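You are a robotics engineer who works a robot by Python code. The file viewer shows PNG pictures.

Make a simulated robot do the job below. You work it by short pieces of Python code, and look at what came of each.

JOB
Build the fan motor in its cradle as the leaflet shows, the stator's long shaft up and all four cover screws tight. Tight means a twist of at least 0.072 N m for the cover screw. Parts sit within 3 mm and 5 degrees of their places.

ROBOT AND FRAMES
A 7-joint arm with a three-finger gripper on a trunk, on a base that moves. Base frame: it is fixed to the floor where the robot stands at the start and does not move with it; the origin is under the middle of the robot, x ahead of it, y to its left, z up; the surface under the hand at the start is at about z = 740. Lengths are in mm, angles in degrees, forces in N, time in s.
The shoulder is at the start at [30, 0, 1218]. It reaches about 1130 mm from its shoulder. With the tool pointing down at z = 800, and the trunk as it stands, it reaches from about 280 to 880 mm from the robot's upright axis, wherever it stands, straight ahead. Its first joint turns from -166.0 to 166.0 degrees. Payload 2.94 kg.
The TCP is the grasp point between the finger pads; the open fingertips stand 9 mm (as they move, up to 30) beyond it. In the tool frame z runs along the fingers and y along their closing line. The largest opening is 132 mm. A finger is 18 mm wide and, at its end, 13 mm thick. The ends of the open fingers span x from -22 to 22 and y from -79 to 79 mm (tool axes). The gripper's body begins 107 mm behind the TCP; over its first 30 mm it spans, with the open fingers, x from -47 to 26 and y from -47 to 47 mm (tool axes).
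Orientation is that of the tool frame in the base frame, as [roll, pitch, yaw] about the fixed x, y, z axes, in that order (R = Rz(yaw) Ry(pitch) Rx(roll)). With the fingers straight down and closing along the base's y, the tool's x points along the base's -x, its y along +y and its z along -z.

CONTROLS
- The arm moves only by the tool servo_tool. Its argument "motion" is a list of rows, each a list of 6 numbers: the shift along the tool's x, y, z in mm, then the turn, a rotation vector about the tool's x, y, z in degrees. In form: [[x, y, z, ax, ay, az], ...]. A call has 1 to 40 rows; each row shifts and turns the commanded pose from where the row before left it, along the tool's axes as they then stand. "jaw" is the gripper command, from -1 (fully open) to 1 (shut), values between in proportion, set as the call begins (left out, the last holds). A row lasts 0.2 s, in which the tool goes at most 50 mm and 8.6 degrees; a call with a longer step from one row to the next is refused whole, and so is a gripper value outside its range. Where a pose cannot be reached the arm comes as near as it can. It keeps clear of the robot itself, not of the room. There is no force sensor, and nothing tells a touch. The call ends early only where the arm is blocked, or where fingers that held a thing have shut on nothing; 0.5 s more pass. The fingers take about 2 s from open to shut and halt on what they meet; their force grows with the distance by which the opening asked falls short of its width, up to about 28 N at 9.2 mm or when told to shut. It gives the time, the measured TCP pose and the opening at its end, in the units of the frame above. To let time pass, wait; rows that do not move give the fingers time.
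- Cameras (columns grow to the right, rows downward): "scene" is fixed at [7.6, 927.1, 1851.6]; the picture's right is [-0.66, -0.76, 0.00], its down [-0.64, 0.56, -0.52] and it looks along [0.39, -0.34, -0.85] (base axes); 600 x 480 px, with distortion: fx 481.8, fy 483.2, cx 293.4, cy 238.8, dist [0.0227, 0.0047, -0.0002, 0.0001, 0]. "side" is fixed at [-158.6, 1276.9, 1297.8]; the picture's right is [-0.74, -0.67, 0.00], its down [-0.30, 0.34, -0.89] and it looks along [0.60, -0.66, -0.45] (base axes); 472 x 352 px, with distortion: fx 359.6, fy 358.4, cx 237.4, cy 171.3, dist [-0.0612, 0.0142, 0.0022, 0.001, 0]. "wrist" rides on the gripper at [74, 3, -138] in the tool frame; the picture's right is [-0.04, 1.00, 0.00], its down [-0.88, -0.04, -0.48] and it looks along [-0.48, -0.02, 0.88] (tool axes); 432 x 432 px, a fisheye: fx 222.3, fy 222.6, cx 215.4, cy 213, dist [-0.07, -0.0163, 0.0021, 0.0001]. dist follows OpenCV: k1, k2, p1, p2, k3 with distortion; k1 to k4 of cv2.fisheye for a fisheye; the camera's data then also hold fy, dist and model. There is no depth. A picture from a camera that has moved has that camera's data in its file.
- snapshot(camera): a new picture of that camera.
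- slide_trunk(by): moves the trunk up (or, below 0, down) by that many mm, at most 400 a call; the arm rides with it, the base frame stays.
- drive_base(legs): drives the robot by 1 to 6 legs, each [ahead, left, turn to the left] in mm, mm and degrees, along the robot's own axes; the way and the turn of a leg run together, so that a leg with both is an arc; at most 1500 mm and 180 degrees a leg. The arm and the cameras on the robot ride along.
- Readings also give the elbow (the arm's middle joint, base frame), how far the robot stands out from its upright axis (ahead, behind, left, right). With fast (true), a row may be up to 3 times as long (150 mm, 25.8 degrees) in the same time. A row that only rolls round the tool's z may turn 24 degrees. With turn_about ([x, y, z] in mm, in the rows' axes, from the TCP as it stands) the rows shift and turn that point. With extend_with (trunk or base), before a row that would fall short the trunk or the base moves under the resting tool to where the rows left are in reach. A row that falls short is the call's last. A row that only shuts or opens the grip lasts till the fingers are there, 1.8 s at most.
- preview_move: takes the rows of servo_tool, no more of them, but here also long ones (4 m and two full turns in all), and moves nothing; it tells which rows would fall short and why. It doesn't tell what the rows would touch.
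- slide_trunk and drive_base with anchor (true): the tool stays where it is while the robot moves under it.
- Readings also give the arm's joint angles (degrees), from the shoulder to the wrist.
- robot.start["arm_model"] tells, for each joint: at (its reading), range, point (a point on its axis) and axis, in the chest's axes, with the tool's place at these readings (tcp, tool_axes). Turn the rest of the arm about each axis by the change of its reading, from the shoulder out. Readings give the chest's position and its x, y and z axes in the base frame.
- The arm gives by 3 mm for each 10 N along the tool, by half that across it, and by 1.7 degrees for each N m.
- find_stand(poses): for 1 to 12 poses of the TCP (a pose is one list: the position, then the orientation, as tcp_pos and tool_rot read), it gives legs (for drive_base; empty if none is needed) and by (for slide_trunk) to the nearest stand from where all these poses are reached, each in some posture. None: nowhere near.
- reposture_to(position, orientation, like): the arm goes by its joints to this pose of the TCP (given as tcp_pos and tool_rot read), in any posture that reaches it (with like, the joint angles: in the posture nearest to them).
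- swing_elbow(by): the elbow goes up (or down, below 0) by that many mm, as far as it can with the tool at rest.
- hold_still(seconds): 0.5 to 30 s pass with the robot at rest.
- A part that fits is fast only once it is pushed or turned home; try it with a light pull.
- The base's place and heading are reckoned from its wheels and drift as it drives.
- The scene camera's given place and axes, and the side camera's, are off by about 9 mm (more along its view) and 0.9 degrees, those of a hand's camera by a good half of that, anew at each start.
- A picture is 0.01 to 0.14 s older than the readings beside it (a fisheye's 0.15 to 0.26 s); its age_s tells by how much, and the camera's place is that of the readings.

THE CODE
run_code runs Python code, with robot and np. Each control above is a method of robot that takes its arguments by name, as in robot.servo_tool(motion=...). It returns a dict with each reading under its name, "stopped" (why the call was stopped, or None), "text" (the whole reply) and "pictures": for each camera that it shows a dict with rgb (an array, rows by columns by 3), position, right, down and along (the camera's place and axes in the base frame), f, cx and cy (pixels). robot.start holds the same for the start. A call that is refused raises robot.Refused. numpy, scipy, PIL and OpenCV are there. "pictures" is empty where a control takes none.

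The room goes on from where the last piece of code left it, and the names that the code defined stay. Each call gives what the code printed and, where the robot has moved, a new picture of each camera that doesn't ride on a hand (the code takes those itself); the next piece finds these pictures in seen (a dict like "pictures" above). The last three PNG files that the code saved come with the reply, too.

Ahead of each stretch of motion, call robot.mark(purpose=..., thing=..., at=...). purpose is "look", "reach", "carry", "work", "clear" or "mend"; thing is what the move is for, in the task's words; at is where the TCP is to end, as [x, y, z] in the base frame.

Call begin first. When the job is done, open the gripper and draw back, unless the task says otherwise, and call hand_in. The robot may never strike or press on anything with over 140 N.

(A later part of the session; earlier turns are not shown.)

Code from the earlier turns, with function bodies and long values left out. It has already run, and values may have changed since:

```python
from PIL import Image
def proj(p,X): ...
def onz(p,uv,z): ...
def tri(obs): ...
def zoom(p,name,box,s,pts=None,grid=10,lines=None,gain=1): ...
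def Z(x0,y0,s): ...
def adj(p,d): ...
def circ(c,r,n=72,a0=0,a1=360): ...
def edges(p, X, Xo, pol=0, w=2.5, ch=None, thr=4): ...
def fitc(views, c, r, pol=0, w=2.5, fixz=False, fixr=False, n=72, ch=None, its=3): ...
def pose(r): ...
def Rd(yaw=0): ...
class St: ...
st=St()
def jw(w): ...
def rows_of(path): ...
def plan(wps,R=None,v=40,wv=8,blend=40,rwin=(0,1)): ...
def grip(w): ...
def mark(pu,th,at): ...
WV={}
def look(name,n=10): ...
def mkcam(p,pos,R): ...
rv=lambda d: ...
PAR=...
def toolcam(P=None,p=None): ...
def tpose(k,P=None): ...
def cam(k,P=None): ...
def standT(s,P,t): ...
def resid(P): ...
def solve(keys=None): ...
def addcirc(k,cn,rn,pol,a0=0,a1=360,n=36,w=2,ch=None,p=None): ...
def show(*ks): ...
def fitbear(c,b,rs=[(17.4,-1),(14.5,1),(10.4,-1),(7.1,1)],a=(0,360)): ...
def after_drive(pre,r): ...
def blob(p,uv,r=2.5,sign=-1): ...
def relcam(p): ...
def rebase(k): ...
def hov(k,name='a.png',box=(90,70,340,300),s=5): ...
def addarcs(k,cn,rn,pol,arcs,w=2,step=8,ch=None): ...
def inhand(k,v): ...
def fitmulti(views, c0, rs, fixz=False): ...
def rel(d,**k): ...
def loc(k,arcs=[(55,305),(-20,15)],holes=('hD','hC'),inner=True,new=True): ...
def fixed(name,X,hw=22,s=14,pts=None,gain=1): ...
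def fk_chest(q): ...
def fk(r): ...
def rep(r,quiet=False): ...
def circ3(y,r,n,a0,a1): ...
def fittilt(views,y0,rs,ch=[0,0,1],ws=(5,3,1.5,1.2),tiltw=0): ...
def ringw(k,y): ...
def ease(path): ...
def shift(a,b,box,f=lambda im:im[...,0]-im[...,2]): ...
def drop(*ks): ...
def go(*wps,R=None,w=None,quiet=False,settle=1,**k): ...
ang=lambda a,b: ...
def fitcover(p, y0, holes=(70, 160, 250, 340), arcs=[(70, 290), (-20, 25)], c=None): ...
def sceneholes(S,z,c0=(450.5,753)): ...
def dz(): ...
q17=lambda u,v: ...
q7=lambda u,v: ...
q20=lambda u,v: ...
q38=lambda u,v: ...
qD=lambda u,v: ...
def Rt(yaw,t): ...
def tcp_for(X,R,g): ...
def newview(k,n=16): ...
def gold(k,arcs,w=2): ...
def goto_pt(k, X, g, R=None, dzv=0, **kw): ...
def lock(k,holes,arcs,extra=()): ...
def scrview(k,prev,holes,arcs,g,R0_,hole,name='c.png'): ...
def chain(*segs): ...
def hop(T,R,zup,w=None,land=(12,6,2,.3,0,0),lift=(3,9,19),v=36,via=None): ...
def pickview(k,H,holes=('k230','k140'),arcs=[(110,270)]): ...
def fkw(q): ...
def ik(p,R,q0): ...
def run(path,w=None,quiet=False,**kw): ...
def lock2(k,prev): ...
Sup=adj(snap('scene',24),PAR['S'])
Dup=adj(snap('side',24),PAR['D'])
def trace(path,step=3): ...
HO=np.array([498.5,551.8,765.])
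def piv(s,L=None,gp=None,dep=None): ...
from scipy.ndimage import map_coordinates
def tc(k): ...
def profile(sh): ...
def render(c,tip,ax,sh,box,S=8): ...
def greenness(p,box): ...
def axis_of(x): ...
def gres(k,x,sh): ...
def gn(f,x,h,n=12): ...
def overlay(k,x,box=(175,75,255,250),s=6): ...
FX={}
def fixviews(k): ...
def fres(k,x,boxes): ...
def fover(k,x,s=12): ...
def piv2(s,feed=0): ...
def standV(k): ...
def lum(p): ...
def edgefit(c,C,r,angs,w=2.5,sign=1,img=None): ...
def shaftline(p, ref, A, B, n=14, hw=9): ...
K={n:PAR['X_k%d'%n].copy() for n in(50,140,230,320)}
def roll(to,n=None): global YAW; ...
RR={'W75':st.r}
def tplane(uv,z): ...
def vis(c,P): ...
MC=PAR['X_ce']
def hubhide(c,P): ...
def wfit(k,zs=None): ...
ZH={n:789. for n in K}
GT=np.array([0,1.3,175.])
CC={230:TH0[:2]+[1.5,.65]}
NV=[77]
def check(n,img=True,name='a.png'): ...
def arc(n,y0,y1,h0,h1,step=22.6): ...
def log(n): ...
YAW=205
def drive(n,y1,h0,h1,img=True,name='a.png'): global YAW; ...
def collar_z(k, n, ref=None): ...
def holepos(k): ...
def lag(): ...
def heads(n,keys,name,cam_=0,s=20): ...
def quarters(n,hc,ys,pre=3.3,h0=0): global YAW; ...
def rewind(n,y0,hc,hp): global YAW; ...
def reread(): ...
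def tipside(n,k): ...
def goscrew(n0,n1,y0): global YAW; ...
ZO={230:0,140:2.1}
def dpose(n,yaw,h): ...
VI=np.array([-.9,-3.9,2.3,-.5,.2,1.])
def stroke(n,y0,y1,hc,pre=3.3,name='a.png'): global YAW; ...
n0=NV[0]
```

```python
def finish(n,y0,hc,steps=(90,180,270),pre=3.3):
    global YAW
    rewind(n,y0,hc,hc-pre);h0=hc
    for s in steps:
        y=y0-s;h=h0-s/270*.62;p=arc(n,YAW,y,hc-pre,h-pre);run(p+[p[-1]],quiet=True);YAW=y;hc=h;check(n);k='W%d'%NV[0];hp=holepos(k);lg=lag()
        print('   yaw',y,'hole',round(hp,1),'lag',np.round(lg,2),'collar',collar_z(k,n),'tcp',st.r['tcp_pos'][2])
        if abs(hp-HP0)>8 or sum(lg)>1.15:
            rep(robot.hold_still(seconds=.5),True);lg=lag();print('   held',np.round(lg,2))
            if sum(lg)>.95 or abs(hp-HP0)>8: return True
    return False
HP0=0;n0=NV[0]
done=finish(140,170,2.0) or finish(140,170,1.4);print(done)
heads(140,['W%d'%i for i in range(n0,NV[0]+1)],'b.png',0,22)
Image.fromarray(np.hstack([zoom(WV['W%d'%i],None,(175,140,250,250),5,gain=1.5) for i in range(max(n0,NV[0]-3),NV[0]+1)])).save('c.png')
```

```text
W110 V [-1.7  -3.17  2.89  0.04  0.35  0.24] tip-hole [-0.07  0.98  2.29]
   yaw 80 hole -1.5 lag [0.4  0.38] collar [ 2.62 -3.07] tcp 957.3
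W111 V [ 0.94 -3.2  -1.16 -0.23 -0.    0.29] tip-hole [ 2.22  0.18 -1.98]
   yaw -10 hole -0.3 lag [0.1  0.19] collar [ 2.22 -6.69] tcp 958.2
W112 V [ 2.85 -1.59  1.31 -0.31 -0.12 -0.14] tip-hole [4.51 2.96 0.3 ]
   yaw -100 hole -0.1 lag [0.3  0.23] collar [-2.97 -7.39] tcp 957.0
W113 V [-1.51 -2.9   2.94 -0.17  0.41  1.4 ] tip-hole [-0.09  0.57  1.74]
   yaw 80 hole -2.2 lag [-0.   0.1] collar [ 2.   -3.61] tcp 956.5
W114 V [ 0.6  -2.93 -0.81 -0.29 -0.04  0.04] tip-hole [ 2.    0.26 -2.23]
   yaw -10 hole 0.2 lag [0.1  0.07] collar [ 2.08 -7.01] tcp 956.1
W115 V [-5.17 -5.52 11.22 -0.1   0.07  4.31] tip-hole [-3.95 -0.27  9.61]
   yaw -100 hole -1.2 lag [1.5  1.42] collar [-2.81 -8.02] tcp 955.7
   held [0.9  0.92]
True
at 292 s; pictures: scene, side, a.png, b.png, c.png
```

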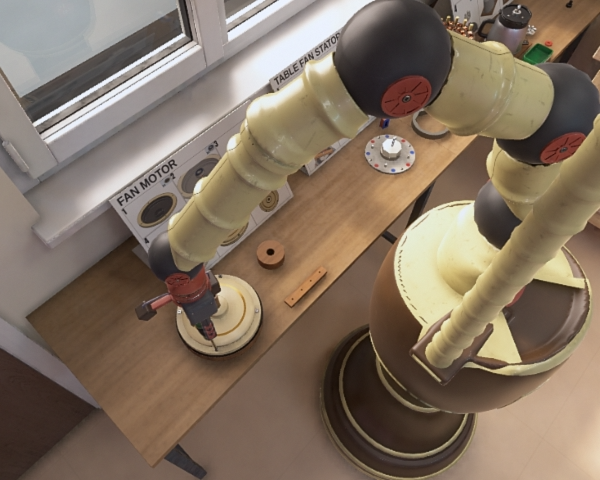

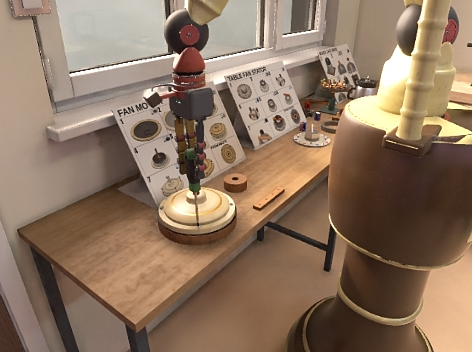

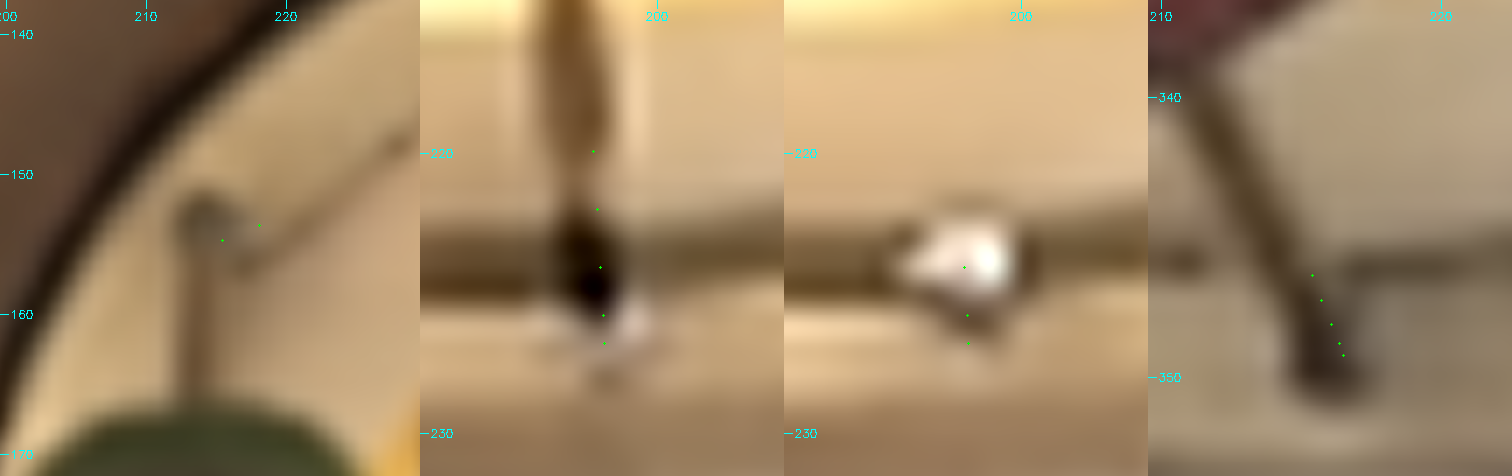

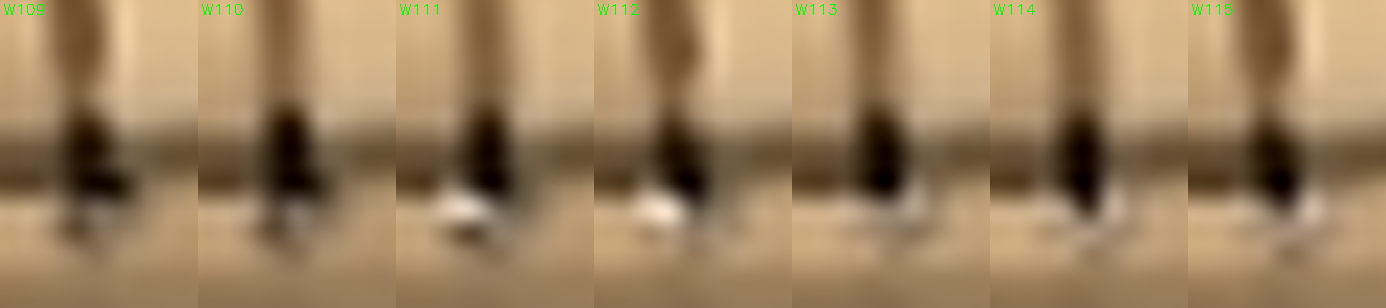

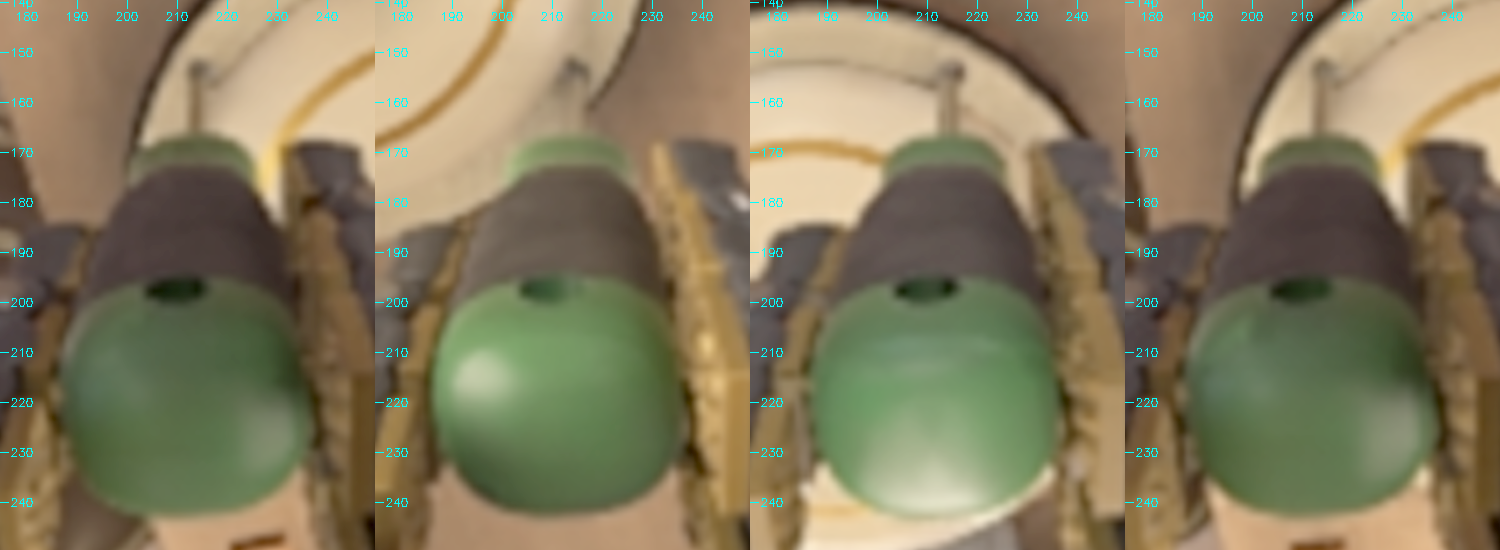

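```python
ZH[140]=784.3;ZO[50]=3.;VI[:]=[-1,-4.2,-1.5,-.5,.2,0]
goscrew(140,50,205);d=check(50);print(d[:2]@Dup['right'][:2],tipside(50,'W%d'%NV[0]),st.mres)
c=cam('W%d'%NV[0]);zoom(c,'b.png',(90,60,340,300),4,pts=proj(c,np.vstack([[np.r_[K[n][:2],ZH[n]] for n in K],HO,circ(MC,98.8,60),circ(PAR['X_g1'],61,40)])))
```

```text
t 296.1 cmd [511.93 830.1  967.8 ] w 31.2 | tcp-cmd [-2.03  2.8  -0.7 ] fk-cmd [-4.54 -0.25  4.78] rot-cmd [-0.18 -0.08  0.1 ] chest [63.1, 376.8, 1223.7] 
   q [-47.5, 25.4, 31.3, 80.2, -0.1, 42.8, -157.4]
W116 V [-1.08 -5.21 -1.87 -0.13  0.08 -0.36] tip-hole [ 0.89  0.12 11.94]
-0.7433786431629682 (array([-2.49, -2.64, -2.7 ]), array([-0.29, -1.95, -1.51, -0.98])) [[0.1, 0.0], [0.3, 0.4]]
at 296 s; pictures: scene, side, a.png, b.png
```

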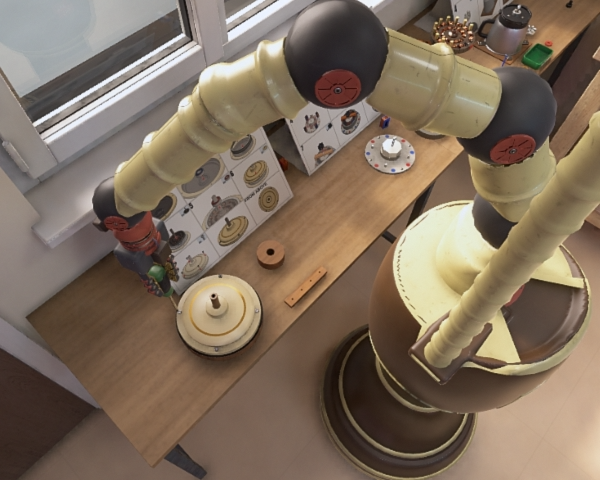

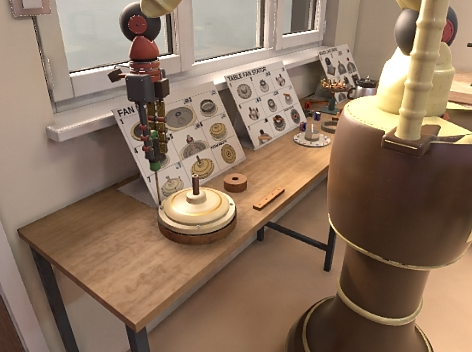

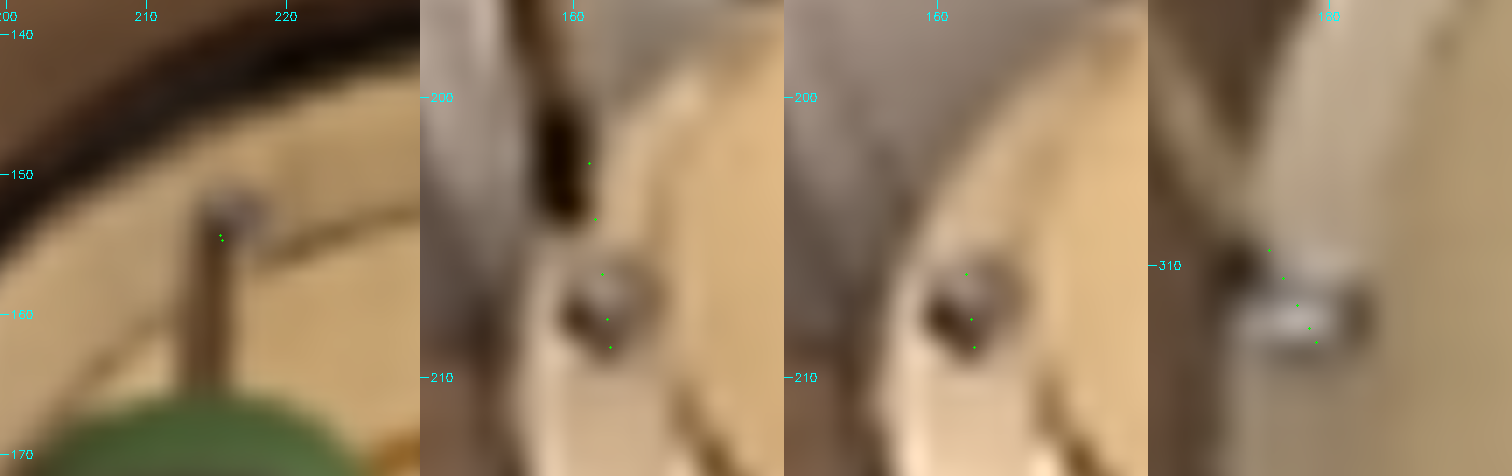

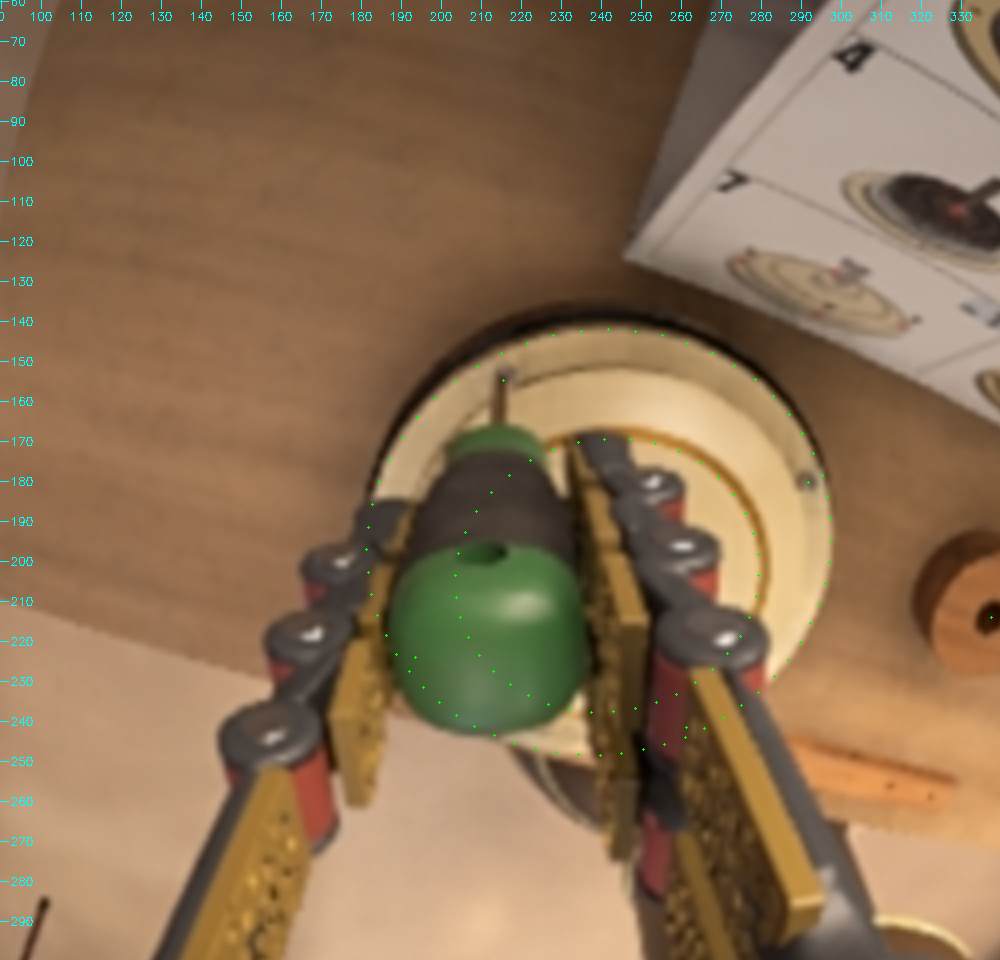

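```python
Image.fromarray(np.hstack([zoom(WV[k],None,(200,144,230,178),13,gain=1.2,pts=[[215,152.5],[215,160],[214,166]]) for k in('W78','W82','W99','W116')])).save('a.png')
def handle_marks(k):
    a=WV[k]['rgb'].astype(float);g=(a[...,1]-a[...,0])/(a[...,1]+a[...,0]+10)
    def cross(v,xs): lo,hi=v[:8].mean(),v[-8:].mean();return xs[np.argmin(abs(v-(lo+hi)/2))]
    ys=np.arange(162,170.5,.05);top=np.mean([cross(map_coordinates(g,[ys,0*ys+x],order=3),ys) for x in(207,208,209,219,220,221)])
    ys=np.arange(237,248,.05);bot=np.mean([cross(map_coordinates(g,[ys,0*ys+x],order=3),ys) for x in range(204,218)])
    xs=np.arange(198,209,.05);l=cross(map_coordinates(g,[0*xs+171,xs],order=3),xs);xs=np.arange(220,230,.05);r=cross(map_coordinates(g,[0*xs+171,xs],order=3),xs)
    return np.round([top,bot,(l+r)/2],2)
for k in('W75','W77','W78','W82','W88','W91','W94','W98','W99','W100','W101','W108','W115','W116'): print(k,handle_marks(k))
ims=[]
for p in (Dup,FX['W116'][0],Sup,FX['W116'][1]):
    u=np.round(proj(p,K[50])).astype(int);ims.append(zoom(p,None,(u[0]-8,u[1]-14,u[0]+8,u[1]+8),24,gain=1.2,pts=proj(p,np.vstack([circ(K[50]+[0,0,6],4.5,12),circ(MC,98.83,120),[K[50]+[0,0,z] for z in(12,20,28,36)]]))))
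Image.fromarray(np.hstack(ims)).save('b.png')
```

```text
W75 [167.44 242.28 213.3 ]
W77 [166.62 241.99 213.93]
W78 [166.53 242.04 214.05]
W82 [166.65 242.04 213.98]
W88 [167.16 242.34 214.45]
W91 [167.19 242.46 214.18]
W94 [167.51 242.25 214.33]
W98 [167.54 241.87 214.38]
W99 [166.68 242.31 213.78]
W100 [166.72 242.23 213.83]
W101 [167.83 242.28 213.2 ]
W108 [166.67 241.89 213.78]
W115 [168.18 242.29 211.95]
W116 [167.18 242.61 214.08]
at 296 s; pictures: a.png, b.png
```

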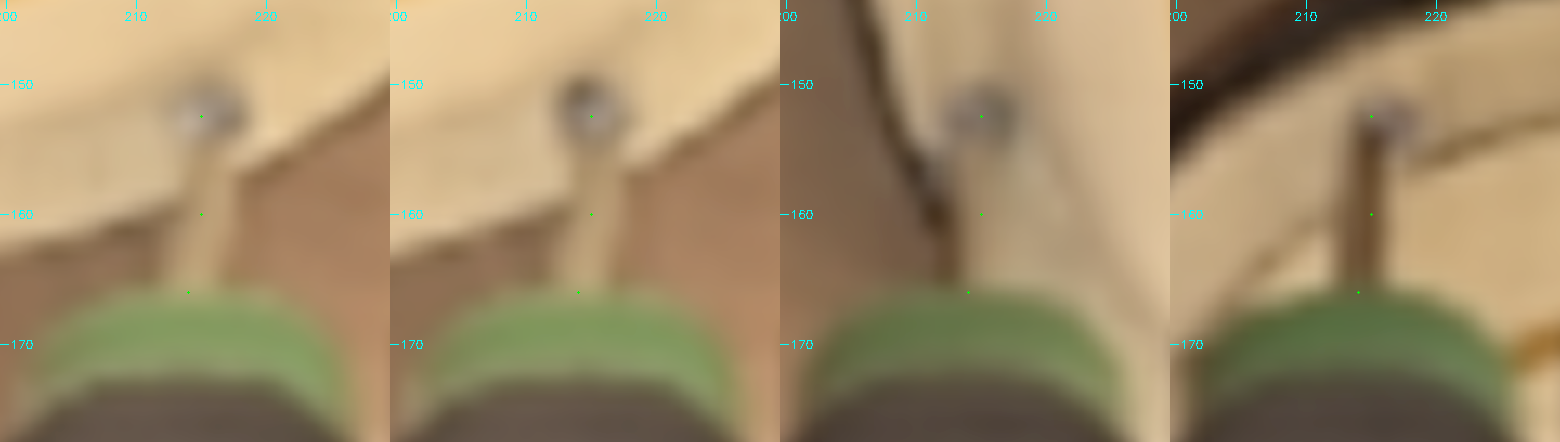

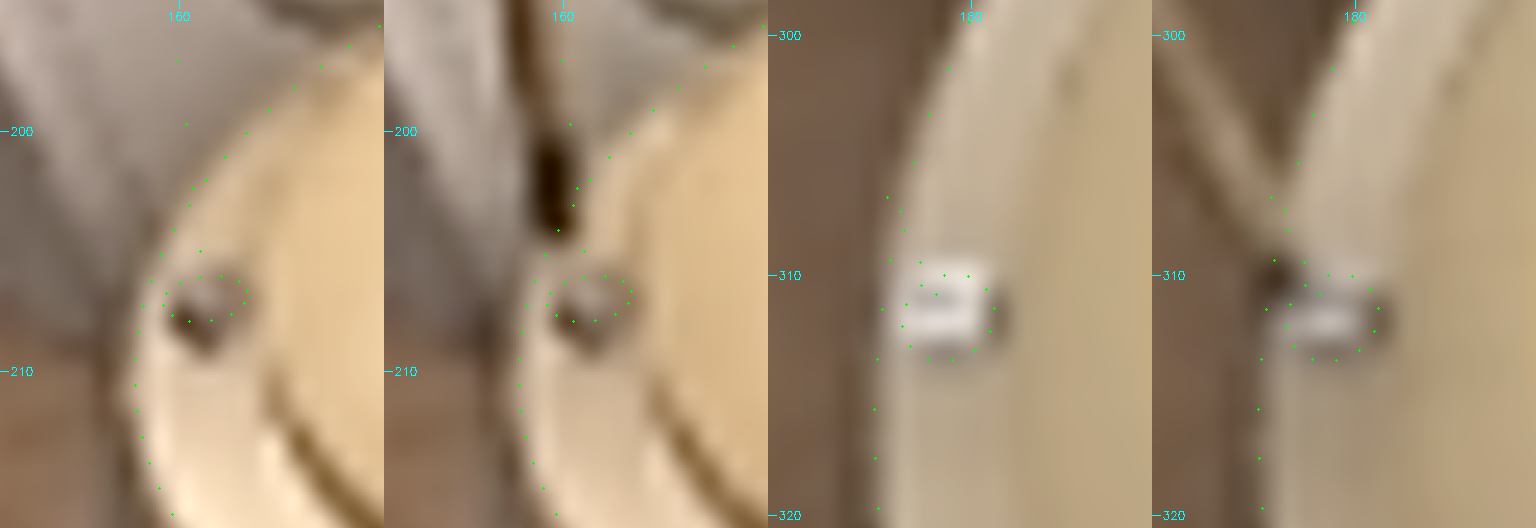

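```python
GT[:2]=[-.6,1.3];CC[50]+=[-1.6,-2.2];mark('work','cover screw',dpose(50,-110,-1.5)[0])
run([dpose(50,205,h) for h in(11,10,10)]);d=check(50);print(tipside(50,'W%d'%NV[0]),collar_z('W%d'%NV[0],50))
Image.fromarray(np.hstack([zoom(WV[k],None,(200,144,230,178),13,gain=1.2,pts=[[215,152.5],[215,160],[214,166]]) for k in('W78','W99','W116','W%d'%NV[0])])).save('b.png')
```

```text
t 296.8 cmd [510.33 827.9  965.8 ] w 31.2 | tcp-cmd [-0.93  2.2   0.7 ] fk-cmd [-5.35 -0.65  4.03] rot-cmd [-0.22  0.01  0.  ] chest [63.0, 376.7, 1223.7] 
   q [-47.5, 25.2, 31.6, 80.6, -0.1, 42.4, -157.4]
W117 V [-1.46 -5.8  -0.12 -0.15  0.14 -0.41] tip-hole [-0.56 -2.6  11.68]
(array([1.09, 1.25, 0.93]), array([0.51, 3.04, 1.59, 1.57])) [-0.41  5.07]
at 297 s; pictures: scene, side, a.png, b.png
```

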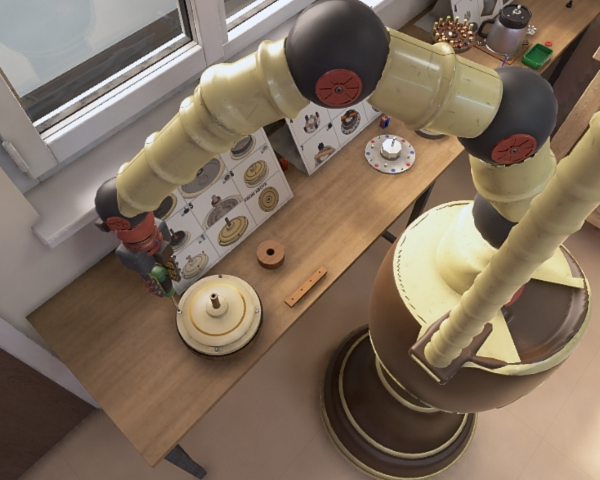

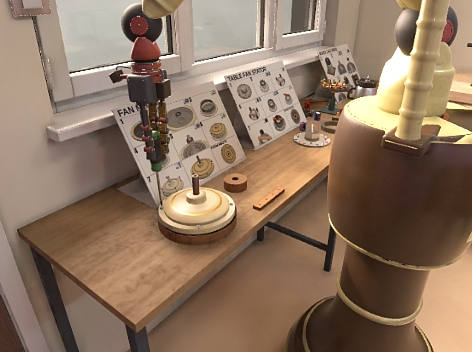

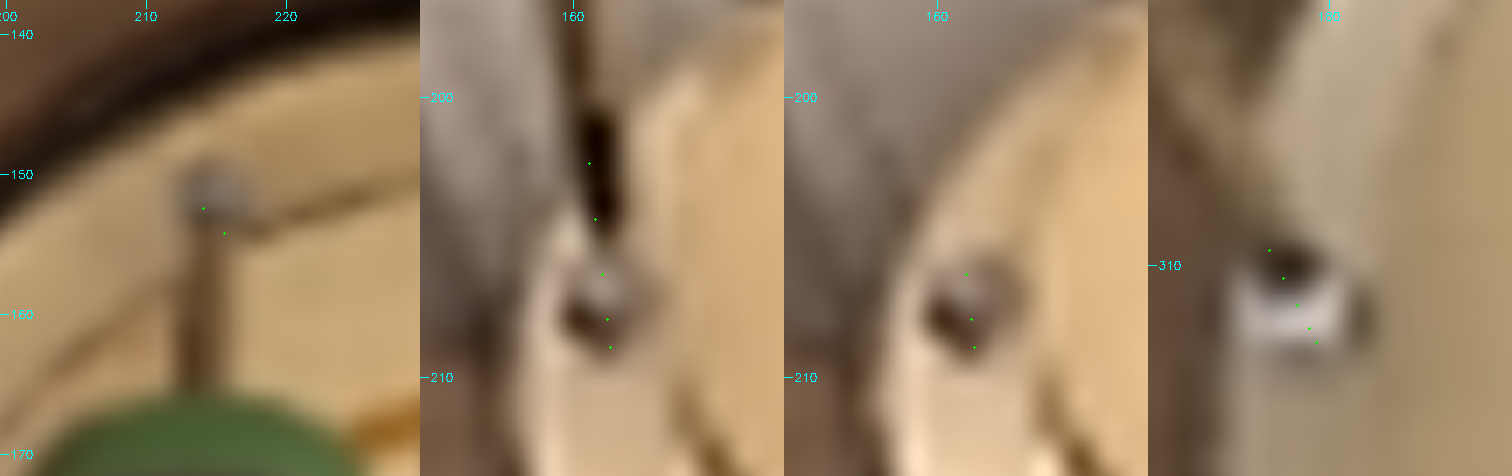

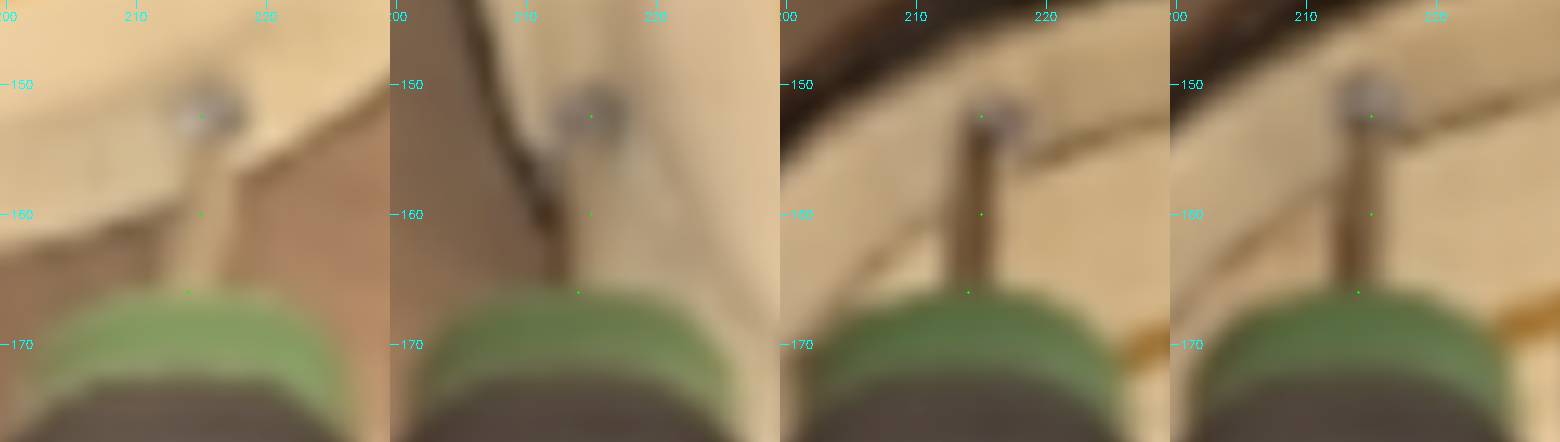

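```python
CC[50]+=[.35,.65];ZO[50]=2.
run([dpose(50,205,h) for h in(9,6.5,4.5,3.5,3.5)],quiet=True);VI[2]=2.3;d0=check(50,name='b.png');k='W%d'%NV[0];ts=tipside(50,k);print(ts,collar_z(k,50),st.r['tcp_pos'],dz())
if abs(ts[0][0]-.4)<1.2:
    VI[5]=1.2;d=drive(50,-110,3.3,2.1);print(lag(),collar_z('W%d'%NV[0],50))
```

```text
W118 V [-0.71 -5.47  3.37 -0.16  0.15 -0.39] tip-hole [ 0.5  -1.66  7.68]
(array([-0.02, -0.93, -1.58]), array([-0.2 , -0.  ,  0.92,  0.87])) [-1.85  0.63] [508.7, 830.4, 962.0] 3.7000000000000455
t 301.2 cmd [508.63 828.46 956.9 ] w 31.2 | tcp-cmd [-0.03  2.74  2.9 ] fk-cmd [-4.17  0.37  7.31] rot-cmd [-0.04 -0.41  0.1 ] chest [62.4, 375.3, 1222.8] 
   q [-47.8, 25.5, 32.0, 80.3, -0.5, 41.6, 158.1]
W119 V [-0.71 -3.59  1.48 -0.12  0.17  3.36] tip-hole [-0.53  0.71  4.38]
   tip h by readings 5.40 5.41
(0.09965050260824322, 0.1890639587050208) [-1.59 -3.07]
at 301 s; pictures: scene, side, b.png, a.png
```

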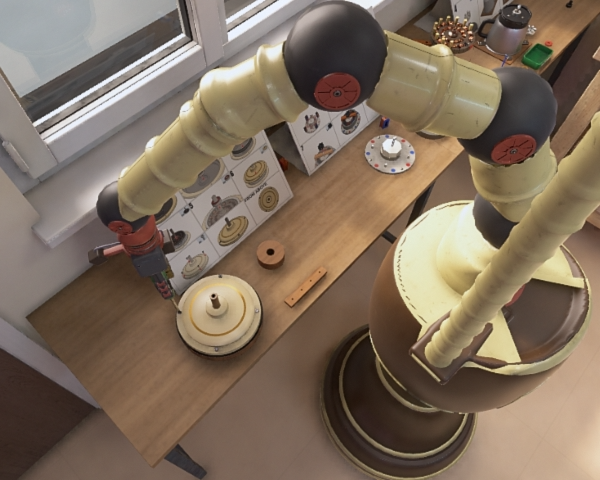

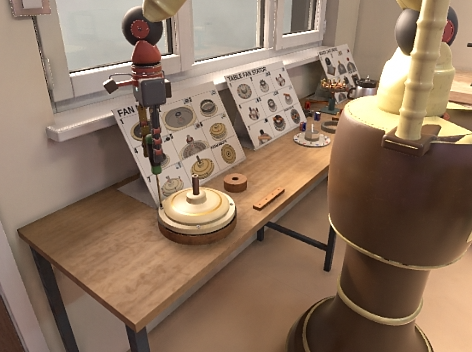

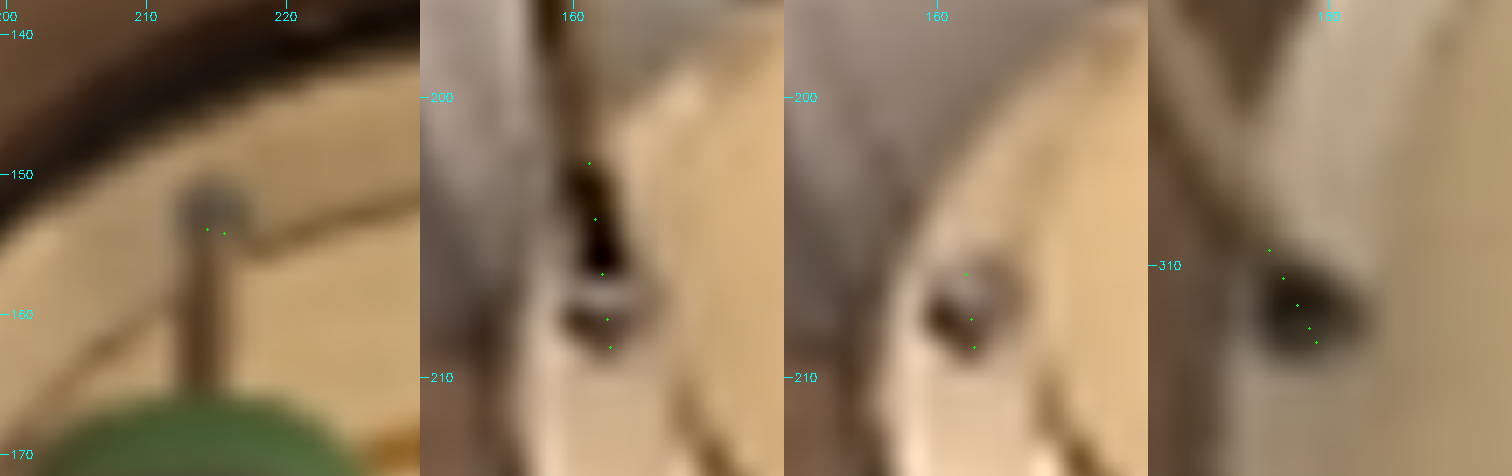

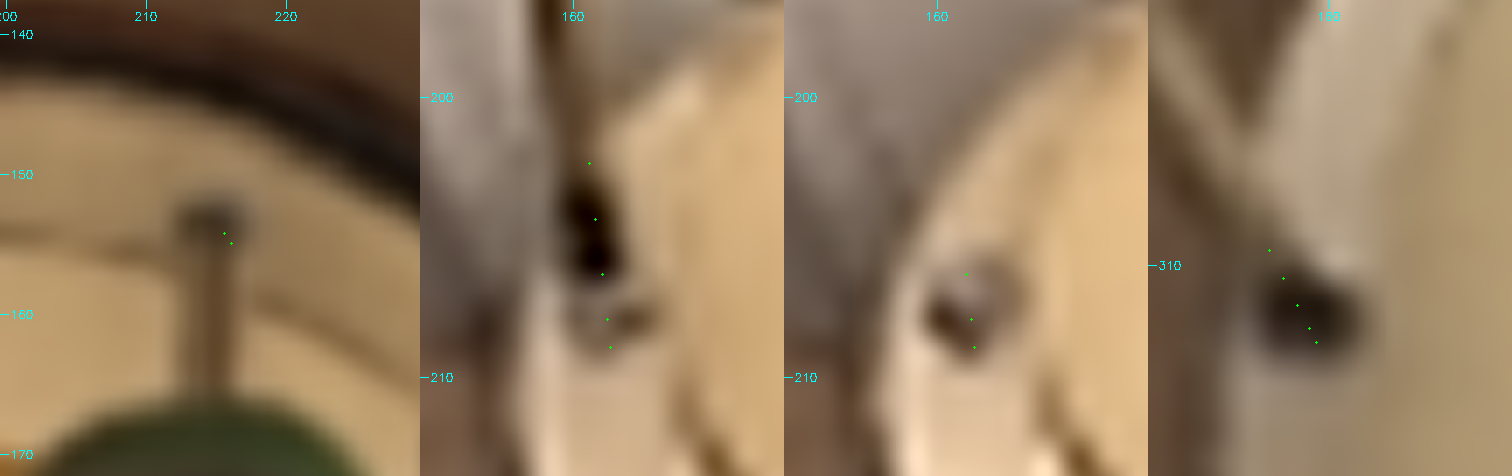

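```python
n0=NV[0]
def strokes(n,y0,y1,hcs):
    global YAW
    last=collar_z('W%d'%NV[0],n)[1]
    for hc in hcs:
        up=hc+5.5;hp=hc-3.3
        p=[dpose(n,YAW,hc+2),dpose(n,YAW,up)]+arc(n,YAW,y0,up,up,23.9)+[dpose(n,y0,hc+1.5),dpose(n,y0,hp+.7),dpose(n,y0,hp)]+arc(n,y0,y1,hp,hp-.6)
        run(p+[p[-1]],quiet=True);YAW=y1;check(n);k='W%d'%NV[0];c=collar_z(k,n)
        print('   collar',c,'tcp',st.r['tcp_pos'][2],'dz %.1f'%dz(),'lag',np.round(lag(),2),'hole %.1f'%holepos(k),st.r['joint angles'])
        if not .25<last-c[1]<1.1 or sum(lag())>1.15: print('   LOOK');return False
        last=c[1]
    return True
strokes(50,160,-110,(5.2,4.6,4.0))
heads(50,['W%d'%i for i in range(n0-1,NV[0]+1)],'b.png',0,22)
```

```text
W120 V [-1.9  -7.51  5.18 -0.05  0.09  4.05] tip-hole [-1.47 -2.97  7.28]
   collar [-1.63 -3.5 ] tcp 959.5 dz 3.4 lag [0.3  0.47] hole -0.3 [-47.6, 25.5, 32.2, 80.3, -0.2, 41.5, 157.4]
W121 V [-1.34 -3.3   1.49 -0.06  0.02  2.32] tip-hole [-0.72  1.2   3.  ]
   collar [-1.79 -4.52] tcp 959.1 dz 3.6 lag [0.5  0.49] hole 1.7 [-47.8, 25.5, 32.2, 80.2, -0.5, 41.5, 157.8]
W122 V [ 0.25 -2.96  2.5  -0.16  0.19  1.52] tip-hole [0.36 1.21 3.4 ]
   collar [-2.2  -5.13] tcp 957.7 dz 2.8 lag [0.4  0.31] hole 1.5 [-47.7, 25.7, 32.2, 80.0, -0.4, 41.7, 157.8]
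at 321 s; pictures: scene, side, a.png, b.png
```

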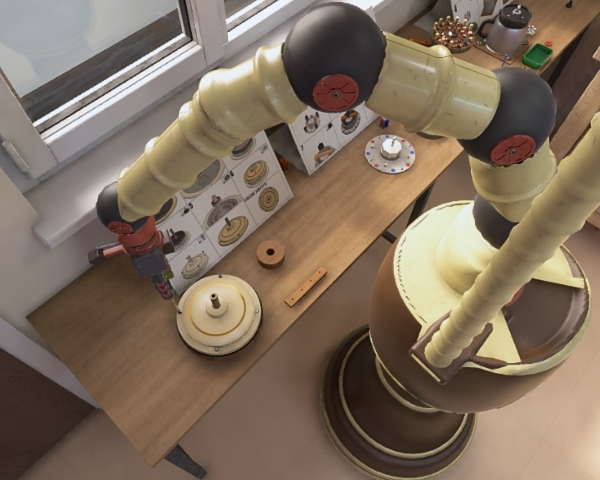

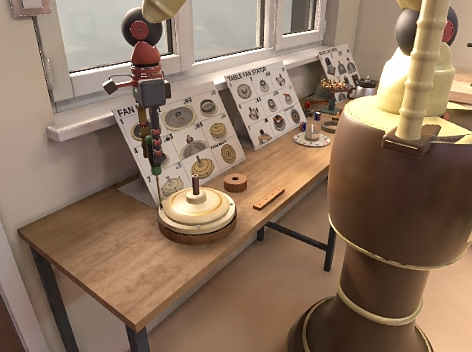

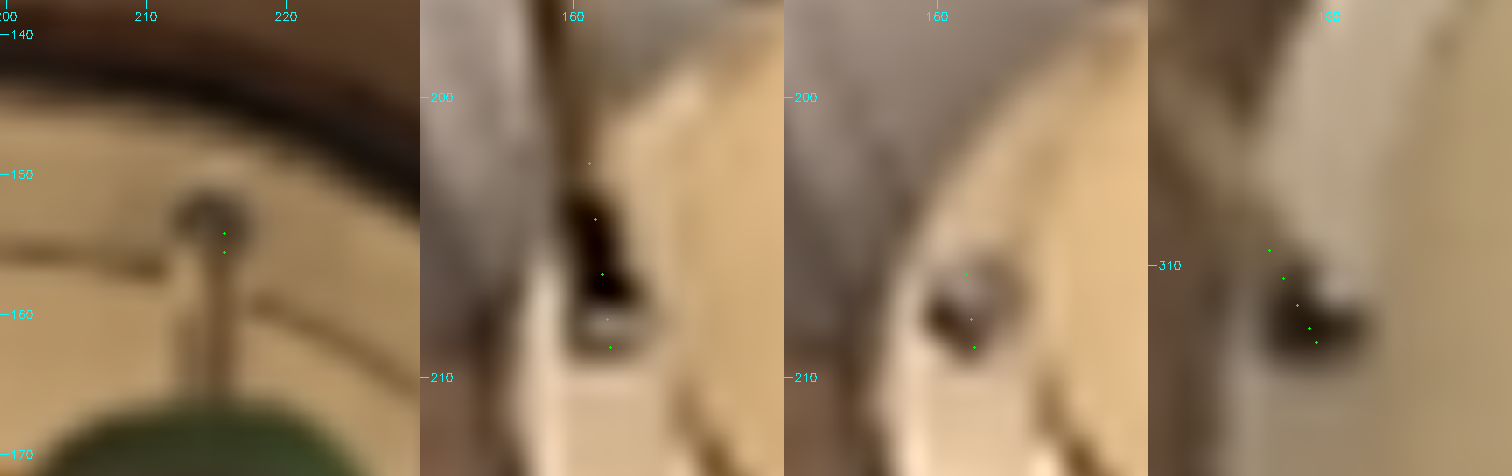

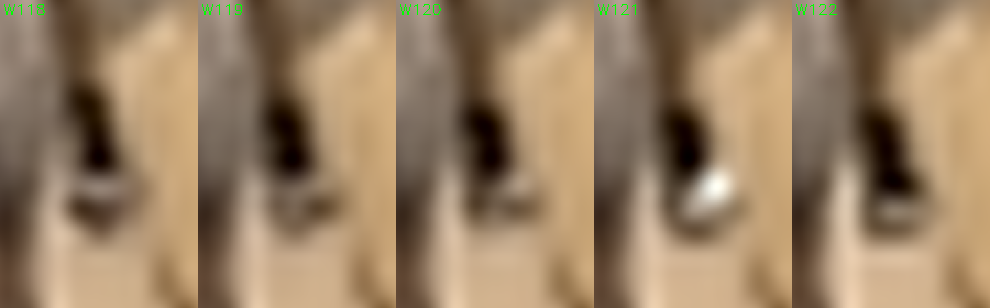

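```python
n0=NV[0]
if strokes(50,160,-110,(3.1,2.5)): print(finish(50,160,1.9))
heads(50,['W%d'%i for i in range(n0,NV[0]+1)],'b.png',0,22)
Image.fromarray(np.hstack([zoom(WV['W%d'%i],None,(175,140,250,250),5,gain=1.5) for i in range(max(n0,NV[0]-3),NV[0]+1)])).save('c.png')
```

```text
W123 V [-2.17 -2.51  1.39 -0.08  0.14  4.69] tip-hole [-1.87  1.94  1.39]
   collar [-1.77 -5.52] tcp 956.9 dz 2.9 lag [0.1  0.17] hole 1.5 [-47.8, 25.5, 32.4, 80.2, -0.6, 41.2, 158.2]
W124 V [-0.56 -2.48  2.44 -0.1   0.16  2.18] tip-hole [-0.38  1.88  1.84]
   collar [-1.93 -5.99] tcp 956.4 dz 3.0 lag [0.3  0.29] hole 1.0 [-47.7, 25.7, 32.3, 80.1, -0.5, 41.3, 157.9]
W125 V [-1.21 -2.12  2.23  0.19 -0.01  2.97] tip-hole [-0.37  0.17  1.43]
   yaw 70 hole -4.2 lag [0.1  0.09] collar [ 3.93 -3.32] tcp 956.9
W126 V [ 0.86 -2.6   1.73 -0.03 -0.31  2.84] tip-hole [1.07 0.46 0.72]
   yaw -20 hole 0.6 lag [0.6  0.49] collar [ 2.3  -6.69] tcp 956.3
W127 V [-0.37 -1.48  2.96 -0.05  0.01  3.53] tip-hole [0.29 3.05 1.74]
   yaw -110 hole -4.8 lag [1.8 1.8] collar [-2.84 -6.97] tcp 956.5
   held [1.5  1.57]
True
at 342 s; pictures: scene, side, a.png, b.png, c.png
```

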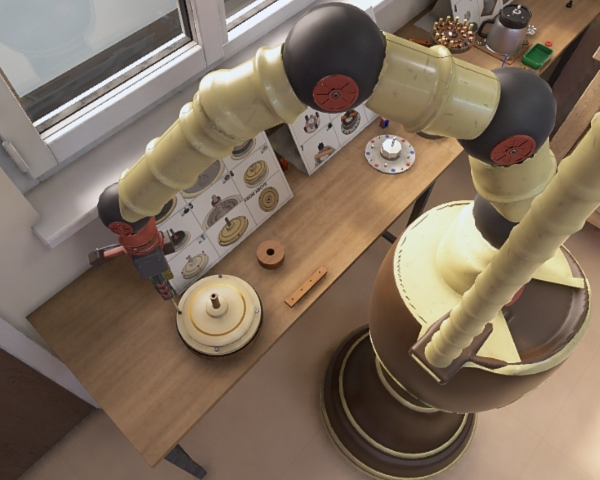

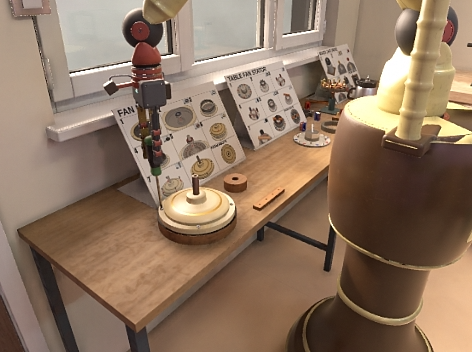

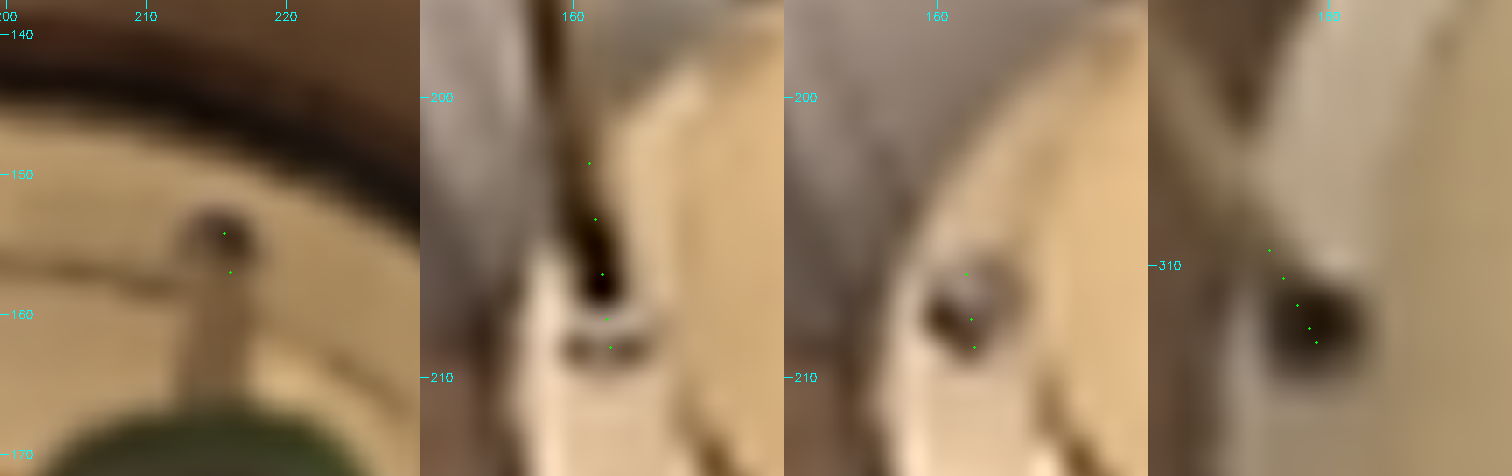

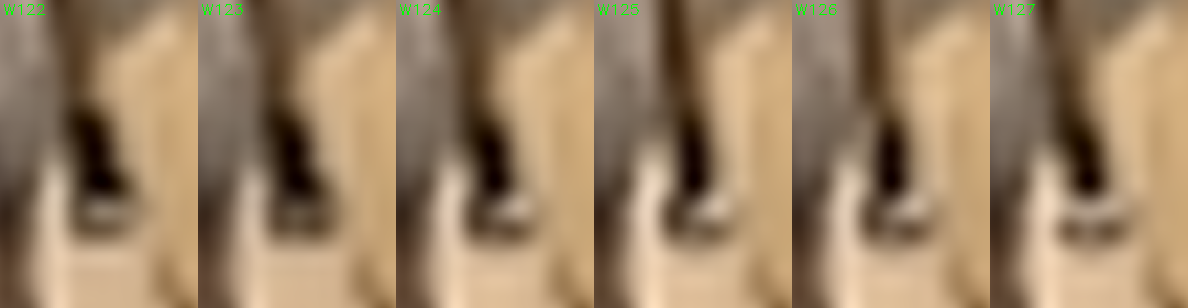

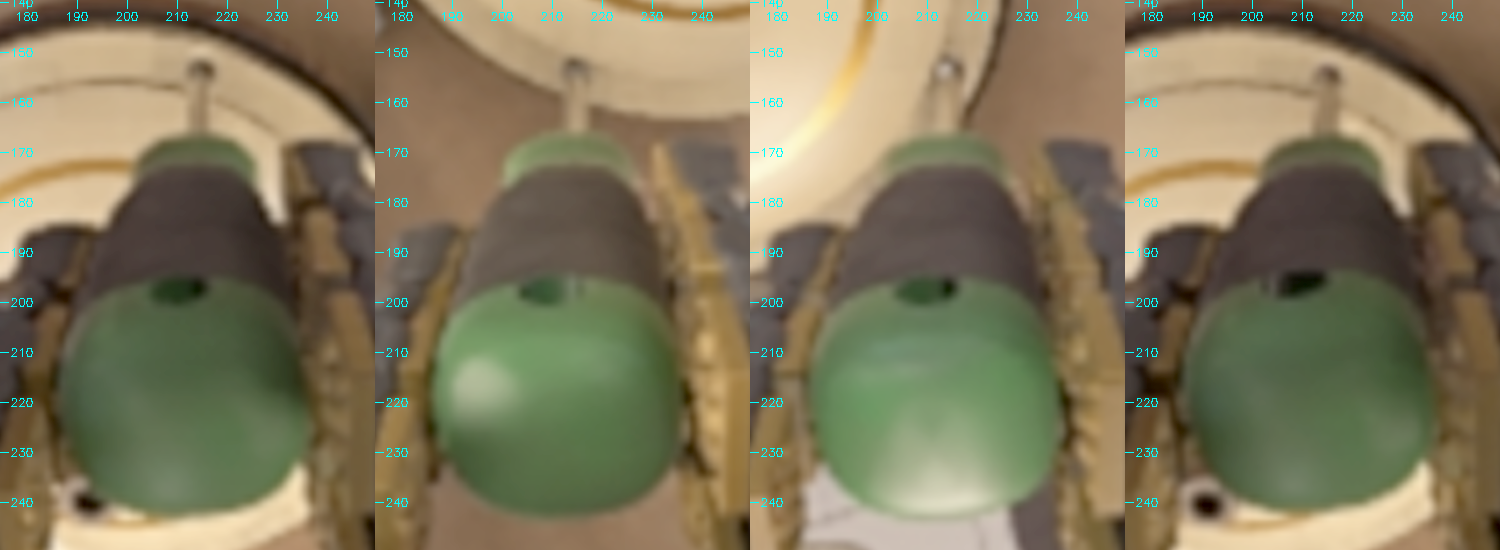

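```python
ZH[50]=784.3;ZO[320]=1.;VI[:]=[-1,-4.5,0,-.2,.2,0];CC[50]+=[.3,.5]
goscrew(50,320,195);d=check(320);k='W%d'%NV[0];print(d[:2]@Dup['right'][:2],tipside(320,k),collar_z(k,320),handle_marks(k),holepos(k))
Image.fromarray(np.hstack([zoom(WV[k],None,(200,144,230,178),13,gain=1.2,pts=[[215,152.5],[215,160],[214,166]]) for k in('W78','W99','W117',k)])).save('b.png')
Image.fromarray(np.hstack([zoom(WV[k],None,(175,140,250,250),7,gain=1.5) for k in('W117',k)])).save('c.png')
```

```text
t 345.5 cmd [522.62 700.72 965.8 ] w 32.0 | tcp-cmd [-0.12  2.68 -0.5 ] fk-cmd [-2.92 -1.81  3.32] rot-cmd [-0.04 -0.22  0.4 ] chest [63.2, 374.1, 1222.8] 
   q [-37.4, 15.5, 36.2, 91.9, -0.4, 36.0, -157.5]
W128 V [-0.09 -4.34 -2.95 -0.1   0.23 -0.5 ] tip-hole [ 1.36 -0.01  8.85]
-1.0083072096519978 (array([ 2.1 , -1.41, -4.17]), array([-0.92, -0.41, -0.42, -0.69])) [-3.41  6.14] [166.74 241.83 214.48] -2.8316977893291244
at 345 s; pictures: scene, side, a.png, b.png, c.png
```

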